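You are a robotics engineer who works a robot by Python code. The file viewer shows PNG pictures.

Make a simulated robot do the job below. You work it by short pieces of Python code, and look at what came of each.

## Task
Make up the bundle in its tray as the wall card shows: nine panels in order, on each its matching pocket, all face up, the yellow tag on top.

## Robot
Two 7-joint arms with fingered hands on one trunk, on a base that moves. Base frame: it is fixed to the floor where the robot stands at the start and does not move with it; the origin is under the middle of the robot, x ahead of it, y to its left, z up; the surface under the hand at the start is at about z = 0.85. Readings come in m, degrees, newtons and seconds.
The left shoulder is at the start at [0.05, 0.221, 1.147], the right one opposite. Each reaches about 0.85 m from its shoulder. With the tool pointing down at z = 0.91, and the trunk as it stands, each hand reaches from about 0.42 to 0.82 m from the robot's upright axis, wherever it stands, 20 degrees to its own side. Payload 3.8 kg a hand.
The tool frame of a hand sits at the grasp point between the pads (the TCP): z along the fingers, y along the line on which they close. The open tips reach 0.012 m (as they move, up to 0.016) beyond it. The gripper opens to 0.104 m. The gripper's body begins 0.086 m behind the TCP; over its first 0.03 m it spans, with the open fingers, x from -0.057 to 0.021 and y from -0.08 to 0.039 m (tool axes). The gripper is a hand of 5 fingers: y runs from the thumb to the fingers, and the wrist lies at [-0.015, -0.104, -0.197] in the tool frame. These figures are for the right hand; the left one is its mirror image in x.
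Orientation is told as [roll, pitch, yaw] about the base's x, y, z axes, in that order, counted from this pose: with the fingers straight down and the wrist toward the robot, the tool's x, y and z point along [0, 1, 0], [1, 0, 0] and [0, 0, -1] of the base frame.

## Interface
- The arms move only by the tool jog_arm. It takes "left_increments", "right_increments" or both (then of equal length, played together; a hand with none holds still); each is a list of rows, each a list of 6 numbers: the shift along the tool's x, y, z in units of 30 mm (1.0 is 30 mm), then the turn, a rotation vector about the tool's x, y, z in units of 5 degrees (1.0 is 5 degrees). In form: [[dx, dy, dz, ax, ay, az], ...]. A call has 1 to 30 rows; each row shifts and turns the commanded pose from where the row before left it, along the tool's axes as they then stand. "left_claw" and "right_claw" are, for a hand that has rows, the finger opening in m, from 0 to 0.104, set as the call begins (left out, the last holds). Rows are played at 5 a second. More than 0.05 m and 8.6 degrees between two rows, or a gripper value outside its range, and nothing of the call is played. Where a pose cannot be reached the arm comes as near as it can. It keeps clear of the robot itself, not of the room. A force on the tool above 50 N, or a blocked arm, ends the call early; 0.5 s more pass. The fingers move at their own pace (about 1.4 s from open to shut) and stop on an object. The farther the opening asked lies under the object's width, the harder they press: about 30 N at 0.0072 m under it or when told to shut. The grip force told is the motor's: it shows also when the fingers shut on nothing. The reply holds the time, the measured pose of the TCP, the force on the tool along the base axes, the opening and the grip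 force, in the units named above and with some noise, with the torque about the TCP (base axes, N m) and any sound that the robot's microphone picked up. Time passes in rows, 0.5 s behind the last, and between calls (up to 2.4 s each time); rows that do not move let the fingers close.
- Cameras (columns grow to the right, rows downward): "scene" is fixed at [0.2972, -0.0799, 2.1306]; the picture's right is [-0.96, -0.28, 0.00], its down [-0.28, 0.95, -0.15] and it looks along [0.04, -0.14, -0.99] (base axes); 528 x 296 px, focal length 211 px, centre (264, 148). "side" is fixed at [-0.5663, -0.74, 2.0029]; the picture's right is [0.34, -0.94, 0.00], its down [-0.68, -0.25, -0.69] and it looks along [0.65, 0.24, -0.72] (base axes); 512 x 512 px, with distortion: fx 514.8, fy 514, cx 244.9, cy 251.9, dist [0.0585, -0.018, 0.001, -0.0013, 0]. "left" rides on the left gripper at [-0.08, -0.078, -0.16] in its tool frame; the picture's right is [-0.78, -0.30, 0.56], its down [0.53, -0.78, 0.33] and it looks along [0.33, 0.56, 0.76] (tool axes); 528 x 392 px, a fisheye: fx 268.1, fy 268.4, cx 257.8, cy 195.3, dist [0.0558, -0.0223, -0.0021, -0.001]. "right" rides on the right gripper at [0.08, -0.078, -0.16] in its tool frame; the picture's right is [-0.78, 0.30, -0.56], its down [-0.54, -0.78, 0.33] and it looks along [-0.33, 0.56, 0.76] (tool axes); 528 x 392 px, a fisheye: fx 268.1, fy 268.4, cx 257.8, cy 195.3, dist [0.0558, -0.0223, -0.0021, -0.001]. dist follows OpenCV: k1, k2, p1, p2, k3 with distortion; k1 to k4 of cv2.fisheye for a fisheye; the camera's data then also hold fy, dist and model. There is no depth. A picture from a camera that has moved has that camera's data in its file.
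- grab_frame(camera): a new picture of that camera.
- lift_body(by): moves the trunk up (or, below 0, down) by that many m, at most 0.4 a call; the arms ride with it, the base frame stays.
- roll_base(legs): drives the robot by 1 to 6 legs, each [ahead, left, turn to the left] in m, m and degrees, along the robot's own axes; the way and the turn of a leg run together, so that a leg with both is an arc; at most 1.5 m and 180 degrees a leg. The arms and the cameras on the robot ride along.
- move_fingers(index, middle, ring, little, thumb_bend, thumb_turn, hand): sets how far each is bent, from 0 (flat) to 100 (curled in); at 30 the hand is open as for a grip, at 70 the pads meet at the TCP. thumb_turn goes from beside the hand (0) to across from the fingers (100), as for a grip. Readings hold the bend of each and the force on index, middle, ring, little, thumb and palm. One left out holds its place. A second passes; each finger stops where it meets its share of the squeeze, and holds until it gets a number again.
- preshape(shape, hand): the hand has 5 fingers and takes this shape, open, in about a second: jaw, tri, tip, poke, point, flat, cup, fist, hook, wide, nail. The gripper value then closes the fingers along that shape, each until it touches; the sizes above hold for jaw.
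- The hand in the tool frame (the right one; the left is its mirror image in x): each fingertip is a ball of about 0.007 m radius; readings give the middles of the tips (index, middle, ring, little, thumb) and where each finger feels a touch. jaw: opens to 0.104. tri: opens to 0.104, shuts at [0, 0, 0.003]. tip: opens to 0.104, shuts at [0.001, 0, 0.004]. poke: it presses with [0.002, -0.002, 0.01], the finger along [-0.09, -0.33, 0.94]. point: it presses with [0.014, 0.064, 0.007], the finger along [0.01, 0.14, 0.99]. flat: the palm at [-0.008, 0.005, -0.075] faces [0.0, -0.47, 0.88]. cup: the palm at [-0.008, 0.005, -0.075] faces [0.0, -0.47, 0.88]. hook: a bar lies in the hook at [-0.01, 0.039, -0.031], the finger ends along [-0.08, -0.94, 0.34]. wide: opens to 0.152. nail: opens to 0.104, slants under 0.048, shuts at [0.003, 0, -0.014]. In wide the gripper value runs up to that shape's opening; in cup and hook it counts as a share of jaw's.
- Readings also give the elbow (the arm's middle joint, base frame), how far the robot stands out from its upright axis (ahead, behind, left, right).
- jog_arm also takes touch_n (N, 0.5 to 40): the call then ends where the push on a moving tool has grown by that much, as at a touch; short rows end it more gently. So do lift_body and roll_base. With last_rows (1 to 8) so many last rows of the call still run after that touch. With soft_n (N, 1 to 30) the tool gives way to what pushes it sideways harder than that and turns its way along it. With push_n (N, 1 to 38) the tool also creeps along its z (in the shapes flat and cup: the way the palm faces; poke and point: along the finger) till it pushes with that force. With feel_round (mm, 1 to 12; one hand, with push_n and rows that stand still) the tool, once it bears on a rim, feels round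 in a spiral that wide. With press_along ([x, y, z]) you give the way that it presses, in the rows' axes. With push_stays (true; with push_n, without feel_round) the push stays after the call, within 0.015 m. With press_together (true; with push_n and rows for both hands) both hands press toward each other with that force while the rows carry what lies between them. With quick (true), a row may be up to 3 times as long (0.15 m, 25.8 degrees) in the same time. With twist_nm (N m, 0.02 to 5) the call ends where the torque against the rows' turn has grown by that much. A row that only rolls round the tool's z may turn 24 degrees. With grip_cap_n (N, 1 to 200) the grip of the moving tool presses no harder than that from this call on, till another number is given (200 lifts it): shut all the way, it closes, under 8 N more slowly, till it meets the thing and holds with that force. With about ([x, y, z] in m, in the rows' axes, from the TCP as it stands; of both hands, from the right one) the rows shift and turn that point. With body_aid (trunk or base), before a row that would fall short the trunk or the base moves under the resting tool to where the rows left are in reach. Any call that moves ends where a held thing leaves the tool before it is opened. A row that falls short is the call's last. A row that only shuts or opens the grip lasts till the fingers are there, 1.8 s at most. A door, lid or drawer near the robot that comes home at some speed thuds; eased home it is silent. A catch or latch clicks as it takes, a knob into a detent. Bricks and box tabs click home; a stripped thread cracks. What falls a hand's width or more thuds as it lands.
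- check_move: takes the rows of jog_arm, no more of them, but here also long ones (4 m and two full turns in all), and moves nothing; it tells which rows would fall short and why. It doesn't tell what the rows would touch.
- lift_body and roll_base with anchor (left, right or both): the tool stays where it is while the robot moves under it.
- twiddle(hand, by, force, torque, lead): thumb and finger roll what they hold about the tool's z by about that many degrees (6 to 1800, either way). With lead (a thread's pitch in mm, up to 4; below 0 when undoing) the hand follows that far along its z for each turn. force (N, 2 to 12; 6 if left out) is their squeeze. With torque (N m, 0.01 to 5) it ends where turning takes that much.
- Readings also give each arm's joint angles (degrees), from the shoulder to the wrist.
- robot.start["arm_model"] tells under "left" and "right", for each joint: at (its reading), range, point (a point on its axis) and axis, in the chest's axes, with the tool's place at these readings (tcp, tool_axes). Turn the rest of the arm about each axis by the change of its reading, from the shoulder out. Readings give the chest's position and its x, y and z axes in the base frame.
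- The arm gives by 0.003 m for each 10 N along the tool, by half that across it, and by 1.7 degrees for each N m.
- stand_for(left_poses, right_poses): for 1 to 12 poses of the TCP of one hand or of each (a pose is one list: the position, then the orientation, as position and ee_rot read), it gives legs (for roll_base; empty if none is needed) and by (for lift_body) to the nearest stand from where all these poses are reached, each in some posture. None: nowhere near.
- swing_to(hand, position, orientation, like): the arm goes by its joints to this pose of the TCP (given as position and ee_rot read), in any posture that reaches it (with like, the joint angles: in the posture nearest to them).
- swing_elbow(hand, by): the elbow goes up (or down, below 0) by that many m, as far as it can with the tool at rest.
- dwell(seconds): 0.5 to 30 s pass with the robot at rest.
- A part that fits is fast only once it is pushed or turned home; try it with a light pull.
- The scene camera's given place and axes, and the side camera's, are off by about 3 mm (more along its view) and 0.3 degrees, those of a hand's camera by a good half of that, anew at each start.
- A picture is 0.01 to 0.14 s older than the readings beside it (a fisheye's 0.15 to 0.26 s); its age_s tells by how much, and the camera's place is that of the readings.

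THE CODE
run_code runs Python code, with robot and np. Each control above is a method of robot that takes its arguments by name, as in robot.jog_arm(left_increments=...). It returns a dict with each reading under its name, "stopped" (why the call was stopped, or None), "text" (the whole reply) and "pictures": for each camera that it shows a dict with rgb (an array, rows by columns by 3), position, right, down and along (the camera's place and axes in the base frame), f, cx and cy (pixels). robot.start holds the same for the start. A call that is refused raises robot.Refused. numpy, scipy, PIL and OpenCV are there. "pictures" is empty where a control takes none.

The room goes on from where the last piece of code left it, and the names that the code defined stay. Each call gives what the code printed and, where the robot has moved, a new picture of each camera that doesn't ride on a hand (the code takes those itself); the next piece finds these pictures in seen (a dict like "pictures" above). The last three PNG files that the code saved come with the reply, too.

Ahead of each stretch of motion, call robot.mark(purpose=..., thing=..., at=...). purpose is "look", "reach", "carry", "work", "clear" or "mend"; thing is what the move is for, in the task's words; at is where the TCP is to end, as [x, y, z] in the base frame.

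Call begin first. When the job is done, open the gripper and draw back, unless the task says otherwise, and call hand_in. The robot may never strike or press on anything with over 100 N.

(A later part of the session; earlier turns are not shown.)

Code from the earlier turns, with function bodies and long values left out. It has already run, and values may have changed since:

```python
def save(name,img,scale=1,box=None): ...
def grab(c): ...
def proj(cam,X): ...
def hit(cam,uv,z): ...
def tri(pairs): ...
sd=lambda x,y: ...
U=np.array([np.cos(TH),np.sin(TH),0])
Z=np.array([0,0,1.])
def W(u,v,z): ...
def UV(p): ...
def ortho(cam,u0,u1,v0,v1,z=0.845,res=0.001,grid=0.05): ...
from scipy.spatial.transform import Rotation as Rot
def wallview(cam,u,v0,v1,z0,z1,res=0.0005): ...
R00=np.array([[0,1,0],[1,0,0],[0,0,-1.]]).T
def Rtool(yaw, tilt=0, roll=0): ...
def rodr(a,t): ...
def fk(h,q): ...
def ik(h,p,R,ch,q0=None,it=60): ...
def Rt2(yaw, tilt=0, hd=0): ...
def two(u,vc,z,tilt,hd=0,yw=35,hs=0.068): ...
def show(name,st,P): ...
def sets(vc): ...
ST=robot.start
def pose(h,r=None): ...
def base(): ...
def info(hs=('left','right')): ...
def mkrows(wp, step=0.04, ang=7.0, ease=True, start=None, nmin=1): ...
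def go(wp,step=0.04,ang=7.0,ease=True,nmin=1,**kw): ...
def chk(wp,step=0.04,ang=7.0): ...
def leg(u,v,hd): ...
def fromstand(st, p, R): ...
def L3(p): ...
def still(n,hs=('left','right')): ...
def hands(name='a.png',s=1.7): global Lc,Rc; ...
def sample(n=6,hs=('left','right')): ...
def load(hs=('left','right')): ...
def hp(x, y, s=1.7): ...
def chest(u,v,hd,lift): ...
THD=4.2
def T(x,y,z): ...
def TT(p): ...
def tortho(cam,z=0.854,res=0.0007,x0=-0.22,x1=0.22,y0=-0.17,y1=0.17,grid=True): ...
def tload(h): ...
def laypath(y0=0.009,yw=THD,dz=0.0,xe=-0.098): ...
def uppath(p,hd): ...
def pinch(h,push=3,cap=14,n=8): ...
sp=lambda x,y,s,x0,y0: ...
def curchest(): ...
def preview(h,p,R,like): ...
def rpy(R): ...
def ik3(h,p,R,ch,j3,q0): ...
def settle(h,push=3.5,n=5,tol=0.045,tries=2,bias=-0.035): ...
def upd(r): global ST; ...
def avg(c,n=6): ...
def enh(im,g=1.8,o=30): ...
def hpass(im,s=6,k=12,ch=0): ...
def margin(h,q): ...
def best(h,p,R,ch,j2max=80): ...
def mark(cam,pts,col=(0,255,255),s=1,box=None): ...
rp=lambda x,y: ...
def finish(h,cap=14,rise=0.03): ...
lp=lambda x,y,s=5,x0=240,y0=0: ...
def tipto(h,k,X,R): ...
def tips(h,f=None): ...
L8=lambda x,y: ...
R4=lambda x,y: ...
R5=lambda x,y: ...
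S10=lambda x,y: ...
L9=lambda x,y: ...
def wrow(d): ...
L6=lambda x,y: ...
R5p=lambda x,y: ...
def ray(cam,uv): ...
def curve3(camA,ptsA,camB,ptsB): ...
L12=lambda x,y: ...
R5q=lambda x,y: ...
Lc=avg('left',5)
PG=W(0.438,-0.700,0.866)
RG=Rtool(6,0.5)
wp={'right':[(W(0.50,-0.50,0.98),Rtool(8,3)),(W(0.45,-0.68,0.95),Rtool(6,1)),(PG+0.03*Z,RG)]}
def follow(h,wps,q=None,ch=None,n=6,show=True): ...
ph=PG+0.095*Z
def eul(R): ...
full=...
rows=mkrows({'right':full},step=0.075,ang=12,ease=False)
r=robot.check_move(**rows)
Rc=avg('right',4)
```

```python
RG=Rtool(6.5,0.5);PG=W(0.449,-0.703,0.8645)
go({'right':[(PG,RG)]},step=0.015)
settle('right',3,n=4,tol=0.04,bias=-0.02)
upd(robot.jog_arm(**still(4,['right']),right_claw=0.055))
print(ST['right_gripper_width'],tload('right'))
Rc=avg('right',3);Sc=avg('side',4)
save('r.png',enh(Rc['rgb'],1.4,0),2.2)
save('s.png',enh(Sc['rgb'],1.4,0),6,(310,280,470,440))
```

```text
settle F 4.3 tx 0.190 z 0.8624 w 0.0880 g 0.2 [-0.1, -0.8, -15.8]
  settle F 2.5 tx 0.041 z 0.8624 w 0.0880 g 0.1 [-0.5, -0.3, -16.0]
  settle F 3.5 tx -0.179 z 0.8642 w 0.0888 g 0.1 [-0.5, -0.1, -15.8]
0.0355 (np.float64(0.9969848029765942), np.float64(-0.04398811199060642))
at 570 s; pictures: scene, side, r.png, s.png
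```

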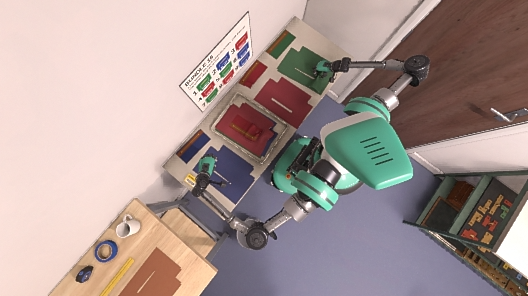

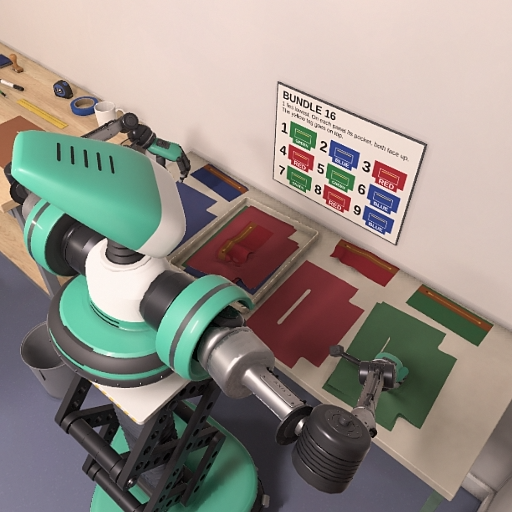

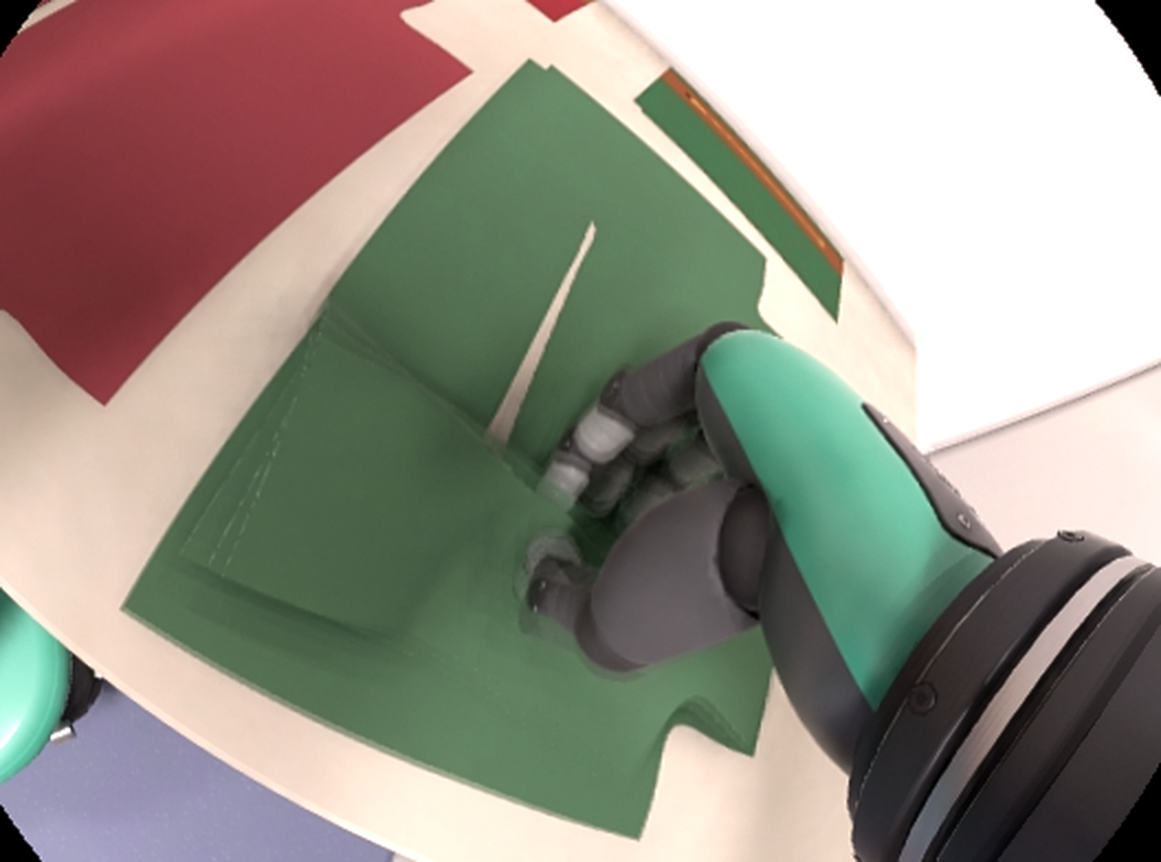

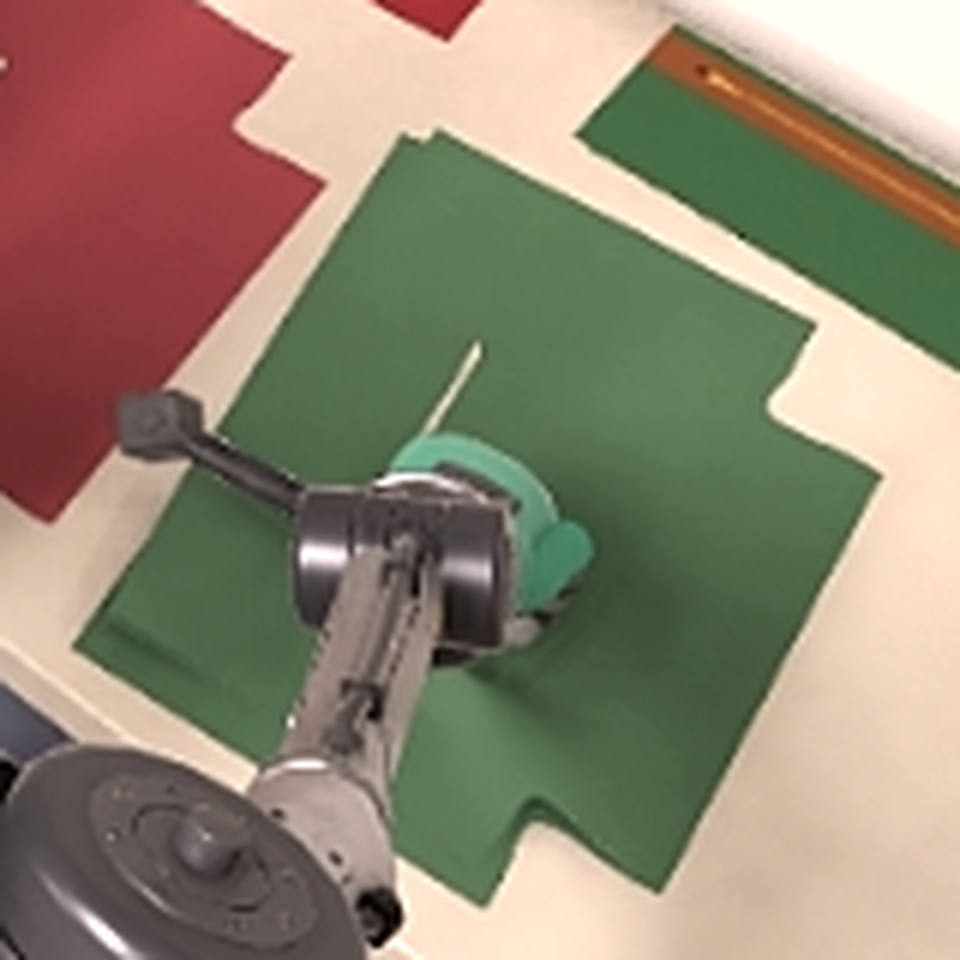

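```python
Rc=avg('right',5)
save('r.png',enh(Rc['rgb'],1.7,-20),3,(30,60,400,392))
save('a.png',enh(ortho(Rc,0.32,0.74,-0.87,-0.54,0.853,0.0005,0.02),1.7,0))
```

```text
at 570 s; pictures: r.png, a.png
```

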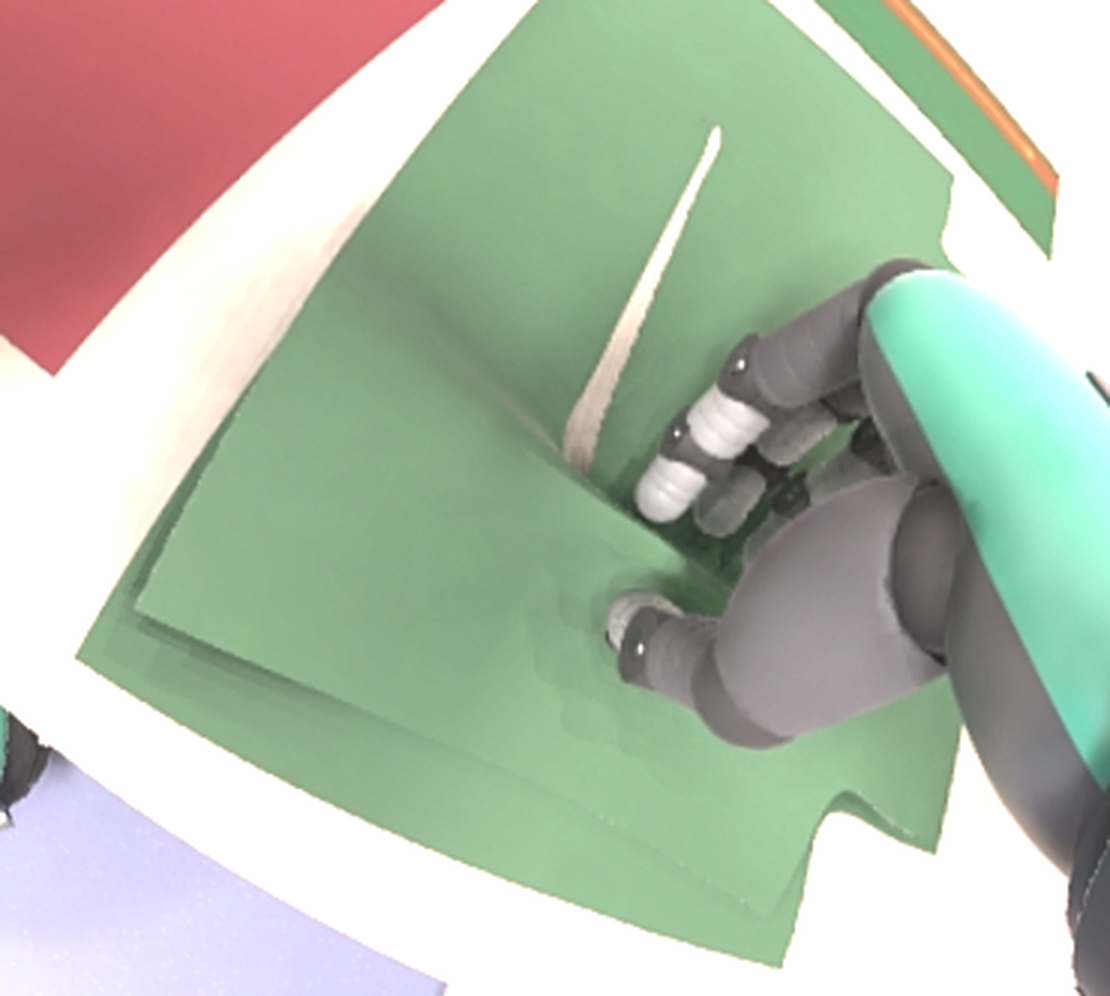

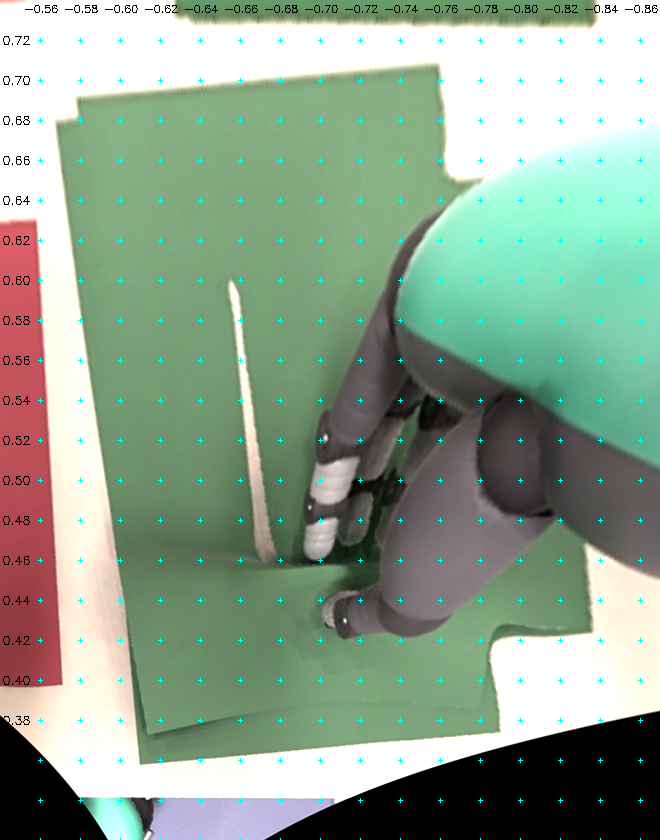

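```python
finish('right',cap=12)
p,R=pose('right')
robot.mark(purpose='carry',thing='green panel 5',at=[float(x) for x in T(-0.07,0.01,0.878)])
up=uppath(p,6.5)
go({'right':[(p+0.03*Z+0.008*U,Rtool(6.5,3)),up[0]]},step=0.035)
info(['right'])
Rc=avg('right',2);Sc=avg('side',3)
save('r.png',enh(Rc['rgb'],1.4,0),2)
save('s.png',enh(Sc['rgb'],1.4,0),6,(310,260,480,440))
```

```text
w 0.0055 11.8 [2.709 0.026]
t 573.7 base [ 0.085 -0.27   1.9  ] chest [-0.0283, -0.2779, 1.2141] [0.9356, -0.3443, -0.0782]
right uvz [ 0.5107 -0.6961  0.999 ] rot [  0.2 -10.3   6.4] F [-0.1, 0.0, -0.5] w 0.0054 g 11.5 ff [0.0, 0.0, 0.0, 0.0, 0.1, 0.0] q [ 67 113 -76 123  82 -28  14] el [ 0.06 -0.77  1.26]
at 574 s; pictures: scene, side, r.png, s.png
```

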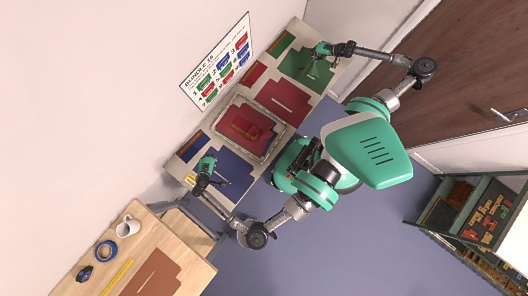

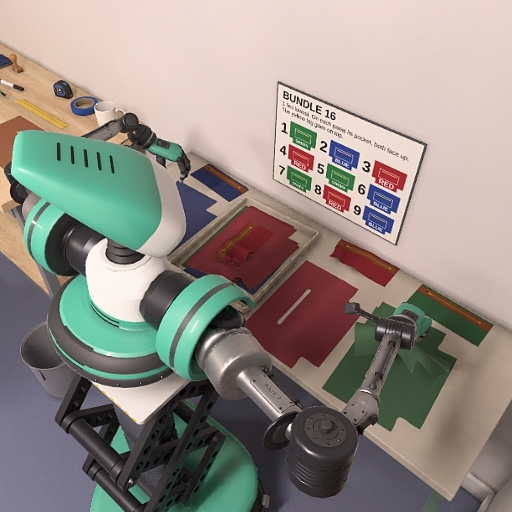

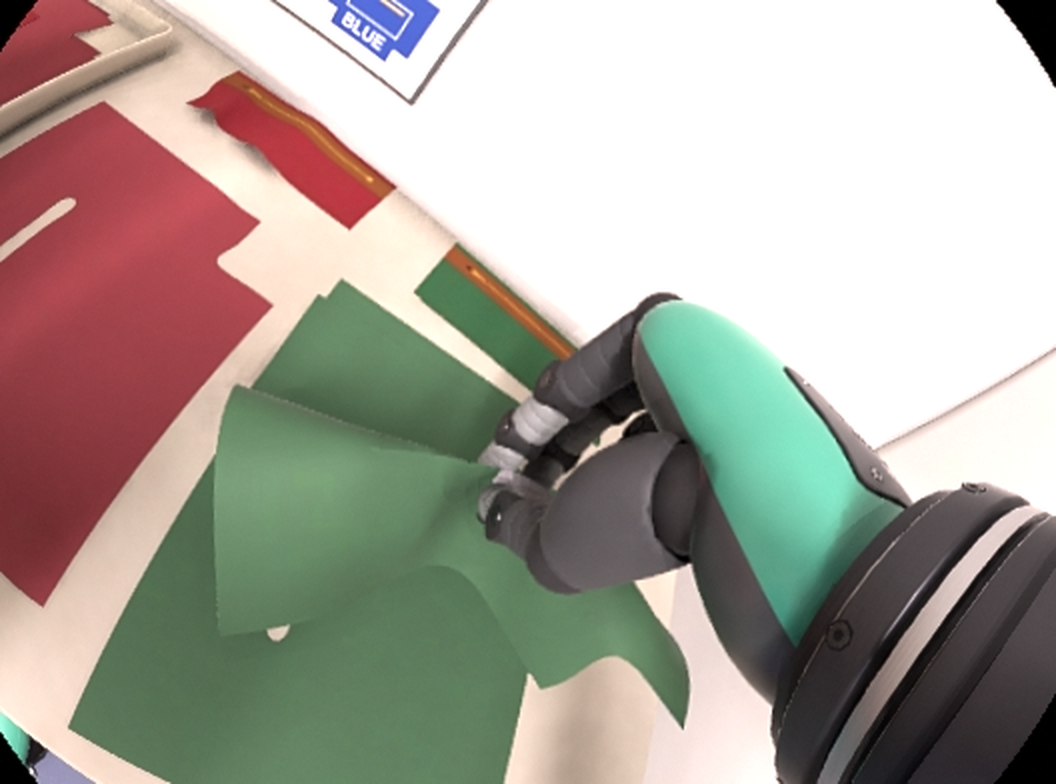

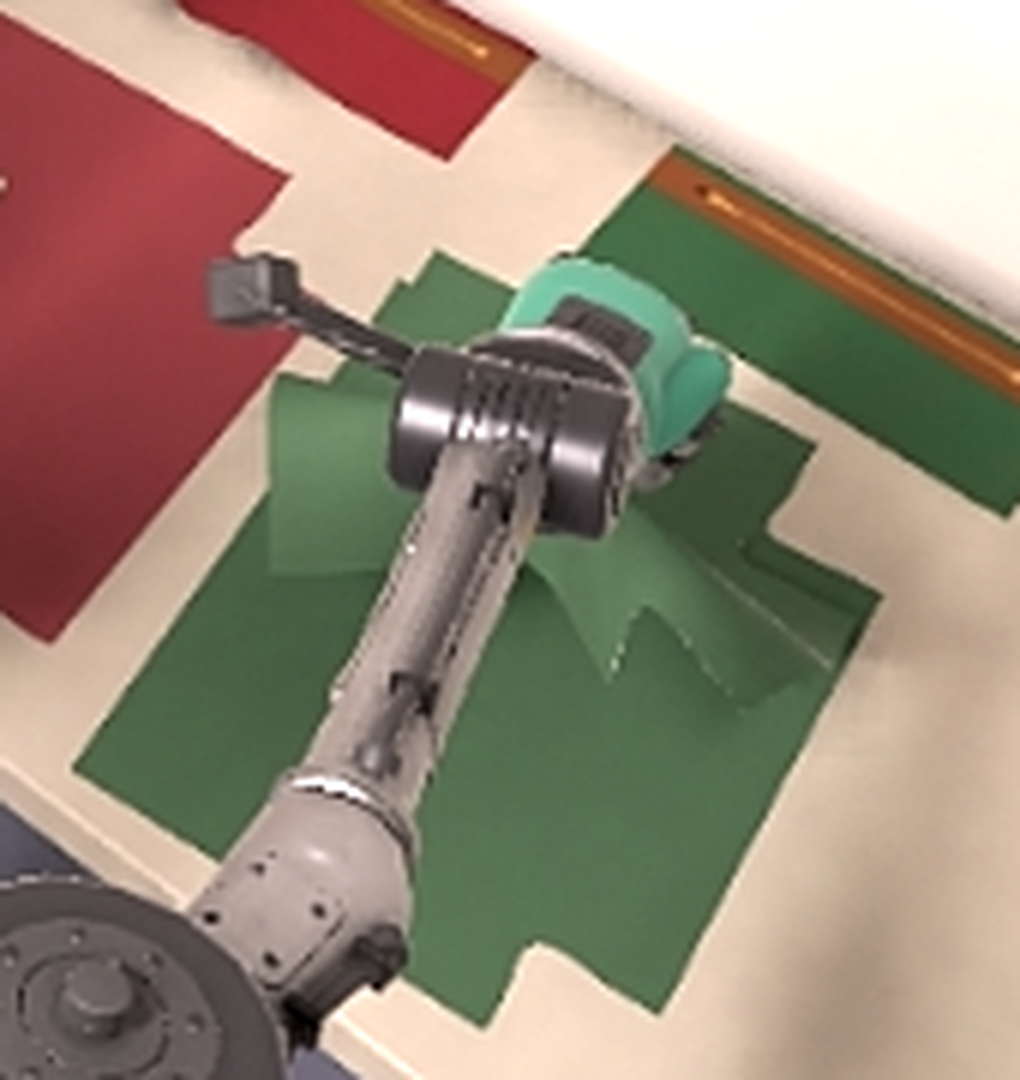

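```python
wp={'right':up[1:]+[(W(0.675,-0.45,1.195),Rtool(5,20)),(T(0.125,0.008,1.18),Rtool(THD,20))]}
c=chk(wp,0.045)
if 'every row is in reach' in c['text']: go(wp,step=0.042)
info(['right'])
upd(robot.dwell(seconds=0.5))
hands('h.png')
Sc=avg('side',3)
save('s.png',enh(Sc['rgb'],1.3,0),5,(150,90,370,320))
```

```text
every row is in reach
right fingertips at the last pose, as now bent (base frame): [[0.61, -0.395, 1.177], [0.604, -0.409, 1.178], [0.595, -0.424, 1.178], [0.587, -0.438, 1.191], [0.595, -0.395, 1.175]]
t 578.7 base [ 0.085 -0.27   1.9  ] chest [-0.0284, -0.278, 1.2146] [0.9356, -0.3442, -0.0779]
right uvz [ 0.7054 -0.1442  1.1779] rot [ -0.1 -19.8   4. ] F [0.5, 0.0, 0.3] w 0.0053 g 11.8 ff [0.0, 0.0, 0.0, 0.1, 0.0, 0.0] q [ 96   2 -72  72  34 -82  63] el [ 0.42 -0.46  1.23]
at 580 s; pictures: scene, side, h.png, s.png
```

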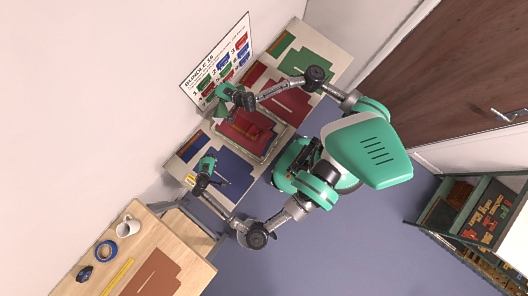

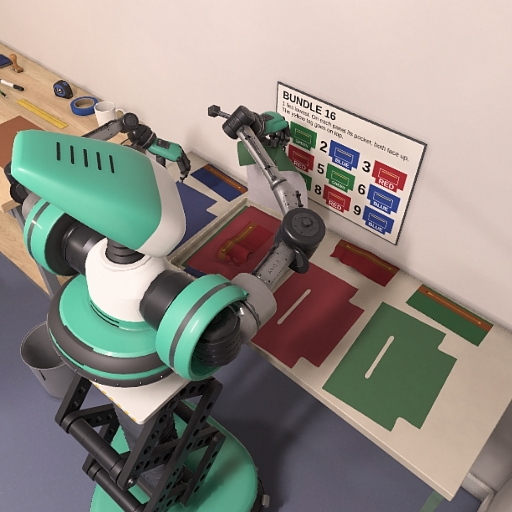

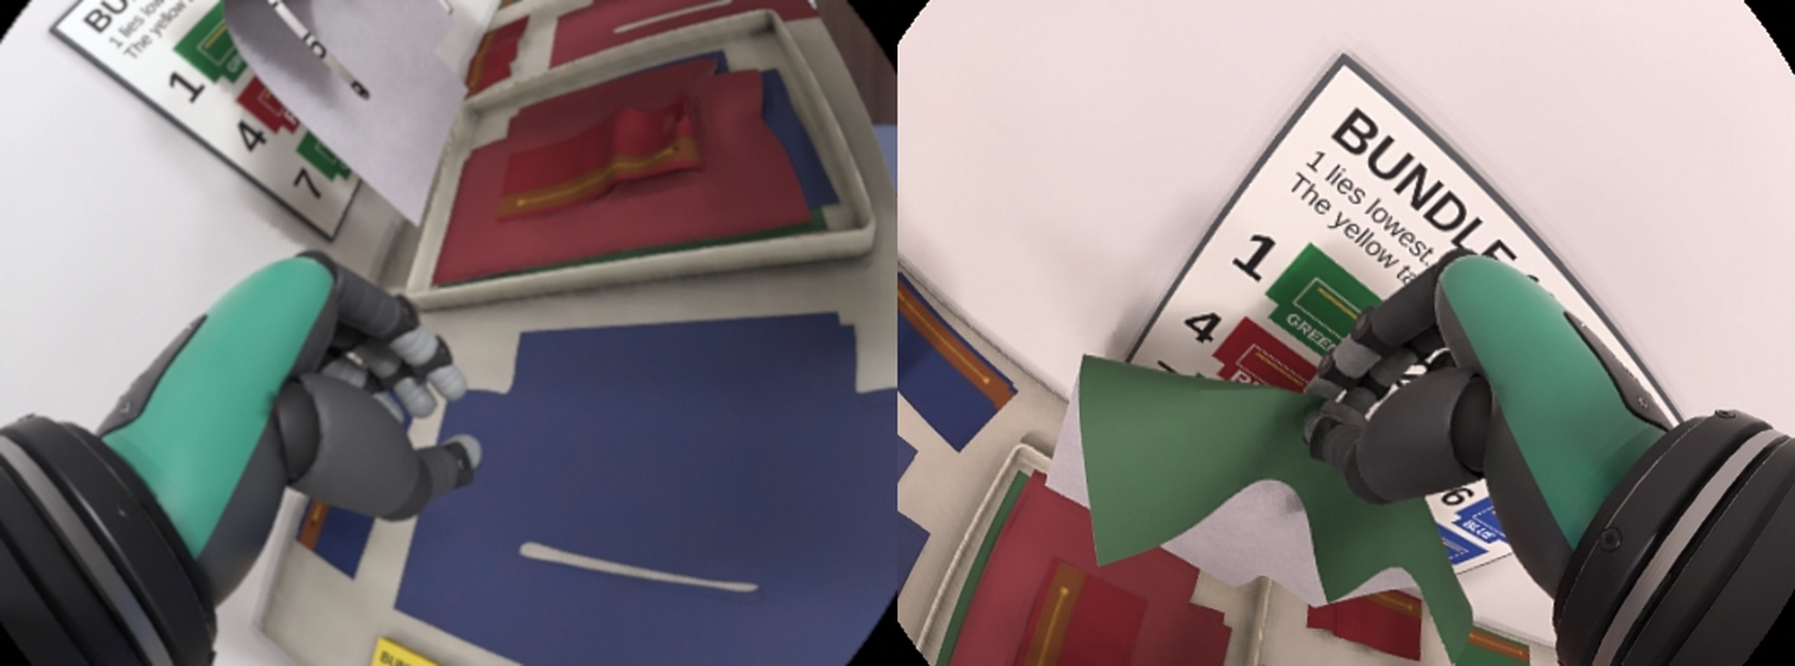

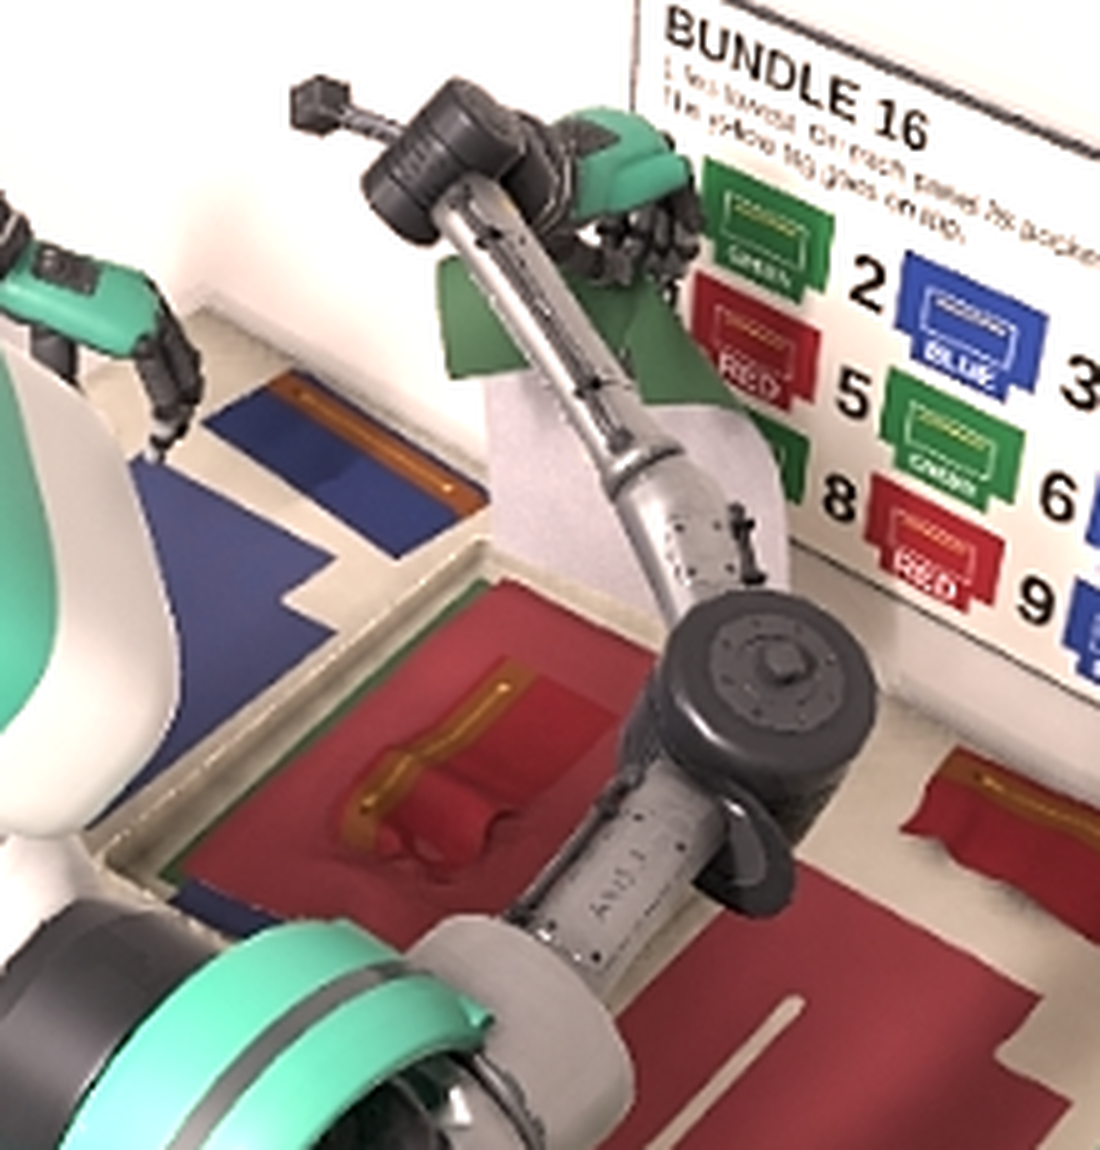

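```python
for nm,prs in [('left',[hp(420,226),hp(1045,483),sp(495,540,5,150,90)]),('right',[hp(465,82),hp(1235,587)]),('near-left',[hp(1100,565),sp(450,378,5,150,90)])]:
    X,e=tri(prs);print(nm,np.round(TT(X),3),np.round(e,1).tolist())
print(TT(pose('right')[0]))
```

```text
left [0.144 0.099 0.923] [[0.2, 0.1], [-1.2, 0.8], [0.6, -0.4]]
right [ 0.128 -0.08   0.941] [[-0.5, 0.3], [0.1, 0.7]]
near-left [0.049 0.061 1.124] [[-0.8, 0.4], [0.2, -0.1]]
[0.12613894 0.00566571 1.1777    ]
at 580 s; pictures: none, as the robot has not moved
```

```python
wp={'right':[(T(0.158,0.025,1.125),Rtool(THD+5,20)),(T(0.15,0.025,1.098),Rtool(THD+4,20)),(T(0.105,0.023,1.062),Rtool(THD+1,17)),(T(0.055,0.02,1.02),Rtool(THD,13))]}
c=chk(wp,0.025)
if 'every row is in reach' in c['text']: go(wp,step=0.025)
info(['right'])
hands('h.png')
Sc=avg('side',3)
save('a.png',np.hstack([enh(tortho(Lc,0.863),1.4,0),enh(tortho(Rc,0.863),1.4,0),enh(tortho(Sc,0.863),1.2,0)]))
```

```text
every row is in reach
right fingertips at the last pose, as now bent (base frame): [[0.547, -0.359, 1.018], [0.541, -0.374, 1.019], [0.531, -0.389, 1.021], [0.526, -0.403, 1.033], [0.532, -0.359, 1.018]]
t 582.7 base [ 0.085 -0.27   1.9  ] chest [-0.0286, -0.2778, 1.2122] [0.9355, -0.3442, -0.0794]
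right uvz [ 0.6337 -0.1302  1.0193] rot [  0.  -13.2   4.1] F [0.6, 0.6, -0.6] w 0.0053 g 12.1 ff [0.0, 0.0, 0.0, 0.0, 0.1, 0.0] q [ 82   5 -80  87  28 -86  76] el [ 0.41 -0.48  1.15]
at 584 s; pictures: scene, side, h.png, a.png
```

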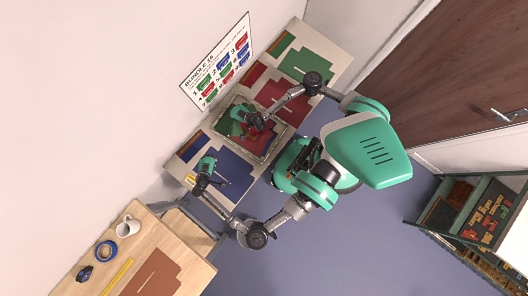

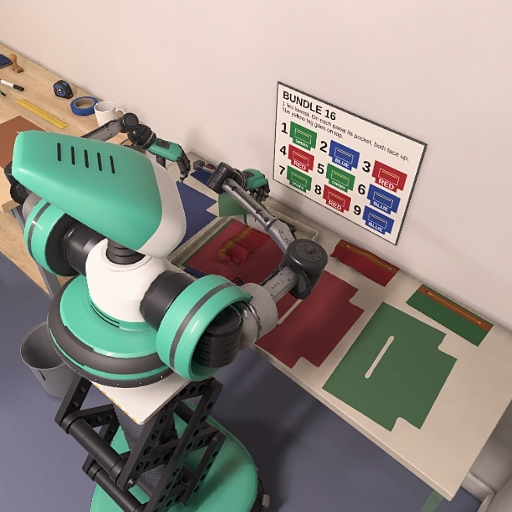

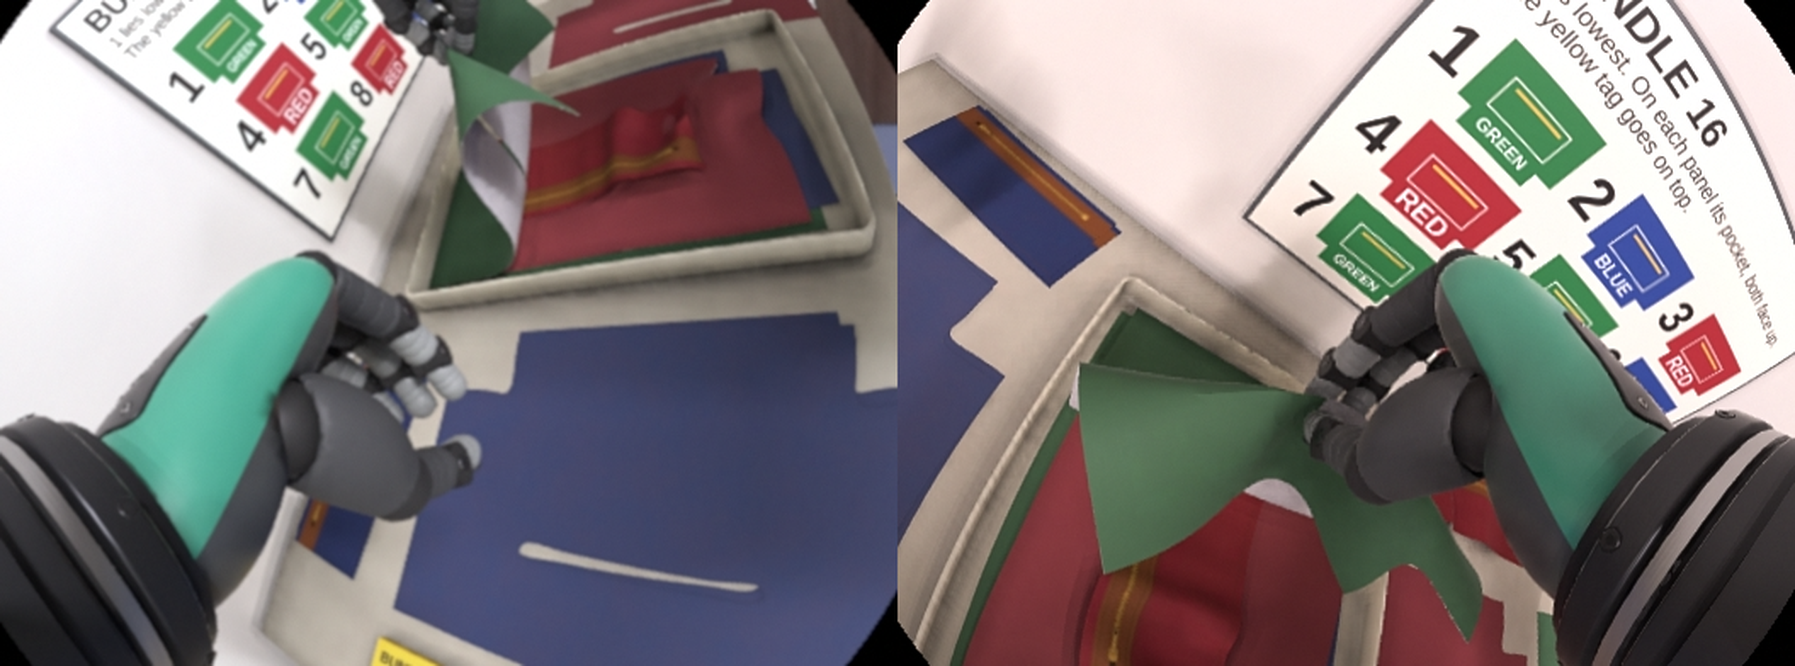

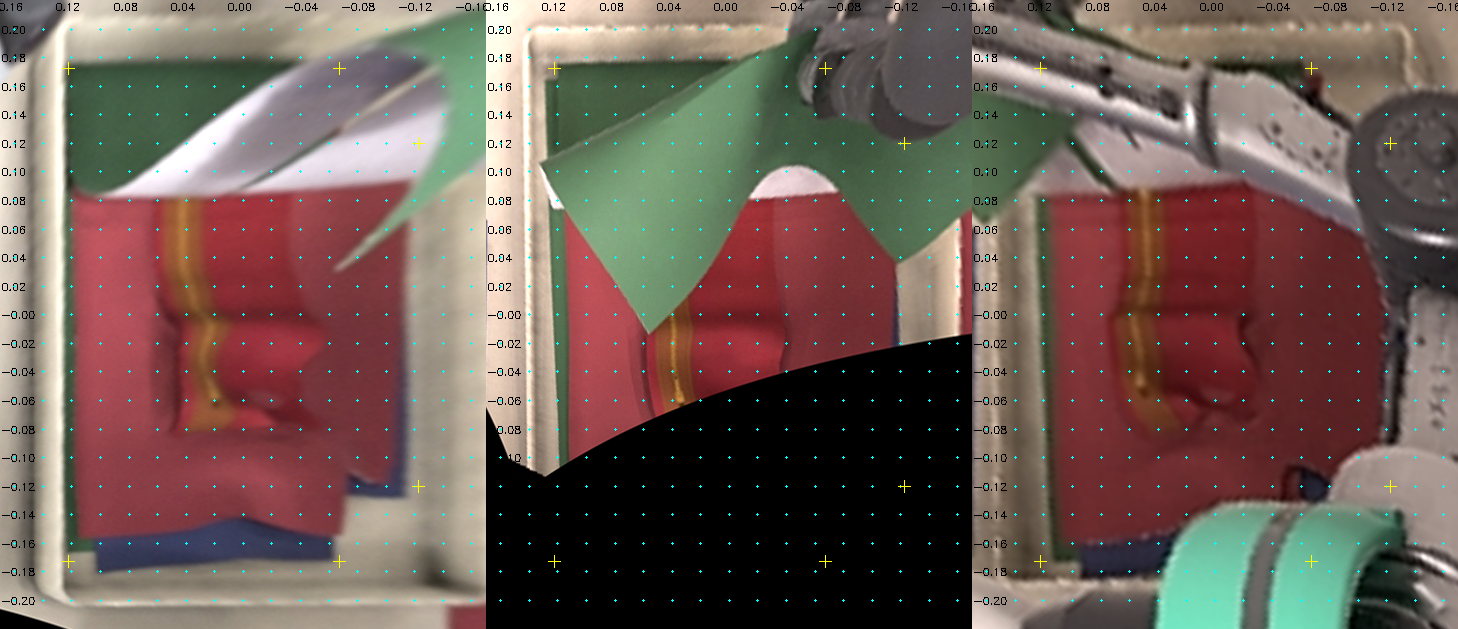

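```python
wp={'right':[(T(0.0,0.018,0.978),Rtool(THD,6)),(T(-0.052,0.017,0.94),Rtool(THD,-3)),(T(-0.076,0.016,0.912),Rtool(THD,-4)),(T(-0.078,0.016,0.882),Rtool(THD,0.5))]}
c=chk(wp,0.022)
if 'every row is in reach' in c['text']: go(wp,step=0.022)
info(['right'])
hands('h.png')
Sc=avg('side',3)
save('a.png',np.hstack([enh(tortho(Lc,0.866),1.4,0),enh(tortho(Rc,0.866),1.4,0),enh(tortho(Sc,0.866),1.2,0)]))
```

```text
every row is in reach
right fingertips at the last pose, as now bent (base frame): [[0.417, -0.324, 0.88], [0.411, -0.339, 0.881], [0.402, -0.354, 0.884], [0.399, -0.369, 0.896], [0.402, -0.325, 0.883]]
t 586.2 base [ 0.085 -0.27   1.9  ] chest [-0.0289, -0.2768, 1.2133] [0.9356, -0.3442, -0.0786]
right uvz [ 0.4991 -0.1483  0.8829] rot [ 0.1 -0.2  4.5] F [0.2, 0.3, 0.2] w 0.0053 g 12.2 ff [0.1, 0.0, 0.1, 0.1, 0.1, 0.0] q [ 68  10 -89 102  27 -91  88] el [ 0.39 -0.5   1.08]
at 586 s; pictures: scene, side, h.png, a.png
```

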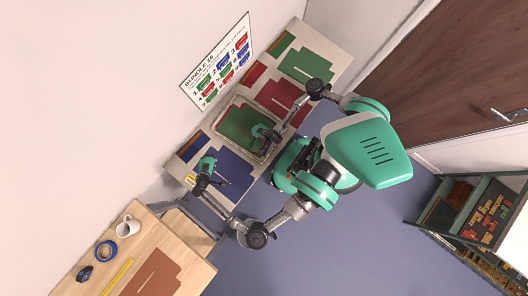

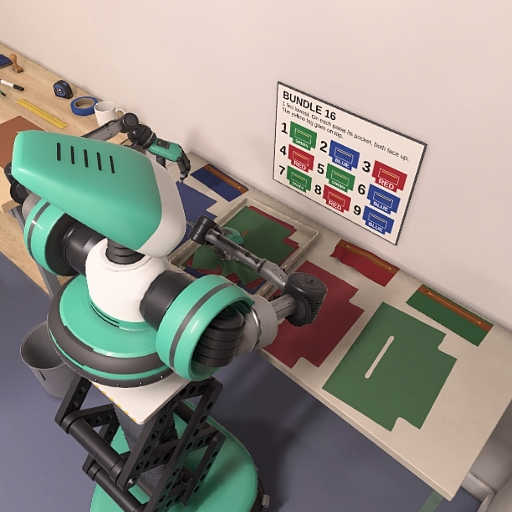

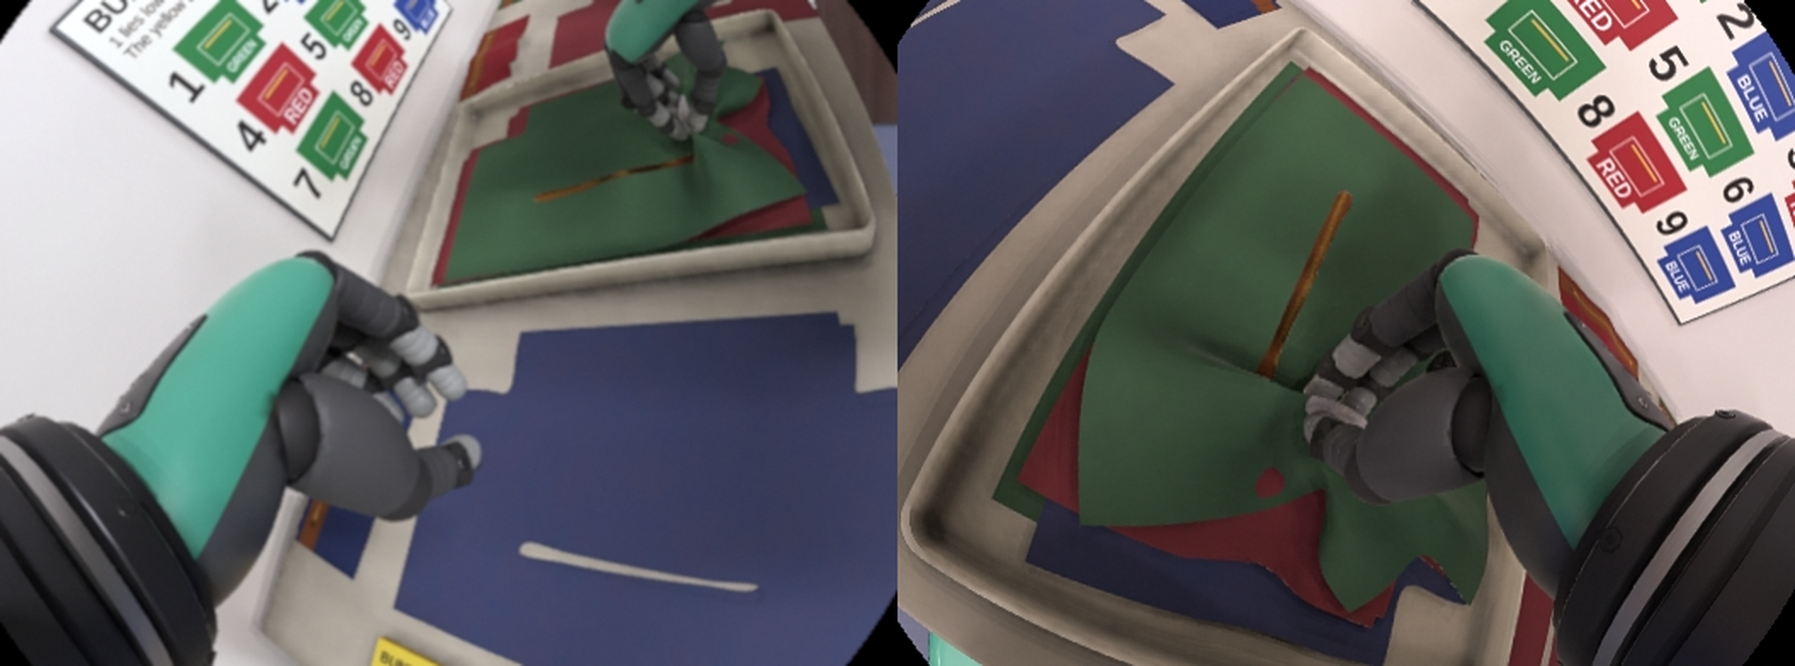

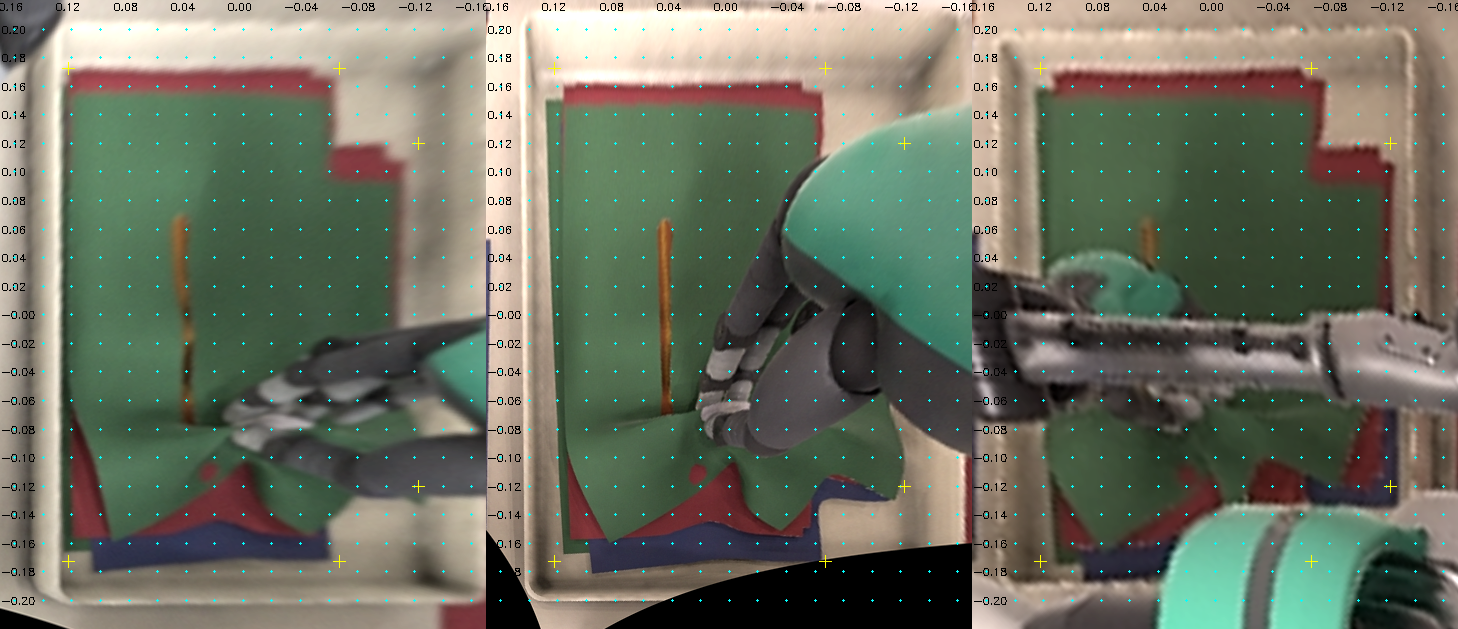

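```python
def press(h,target=1.8,z0=None,dz=0.0015,maxn=5):
    # come down until the tips bear about target N
    p,R=pose(h)
    if z0 is not None: go({h:[(np.r_[p[:2],z0],R)]},step=0.006,ease=False)
    for k in range(maxn):
        upd(robot.jog_arm(**still(2,[h])))
        F=-(R.T@np.array(ST[h+'_mean force']))[2] if h+'_mean force' in ST else tload(h)[0]
        z=pose(h)[0][2];print('  press z %.4f F %.2f tx %.3f'%(z,F,tload(h)[1]))
        if F>0.65*target: break
        upd(robot.jog_arm(**{h+'_increments':[[0,0,dz/0.03*(1.6 if F<0.4 else 0.7),0,0,0]]}))
    return F
robot.mark(purpose='work',thing='green panel 5, spreading its fold flat',at=[float(x) for x in T(-0.095,0.016,0.872)])
press('right',1.8,z0=0.8725)
p,R=pose('right');x0=TT(p)
go({'right':[(T(x0[0]-0.016,x0[1],x0[2]),R)]},step=0.0035,ease=False,right_claw=0.068,push_n=1.8)
print(ST['right_gripper_width'],ST['right_grasp_force'],tload('right'),tips('right',TT))
upd(robot.dwell(seconds=0.5))
hands('h.png')
Sc=avg('side',3)
save('a.png',np.hstack([enh(tortho(Lc,0.866),1.4,0),enh(tortho(Rc,0.866),1.4,0),enh(tortho(Sc,0.866),1.2,0)]))
```

```text
press z 0.8726 F 0.30 tx 0.003
  press z 0.8710 F 2.10 tx -0.016
0.0699 8.3 (np.float64(1.8024496349387267), np.float64(-0.09486250449568566)) [array([-0.0535,  0.0206,  0.8674]), array([-0.0475,  0.0036,  0.867 ]), array([-0.0538, -0.0126,  0.8713]), array([-0.0526, -0.0282,  0.883 ]), array([-0.1363,  0.0151,  0.8671])]
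at 591 s; pictures: scene, side, h.png, a.png
```

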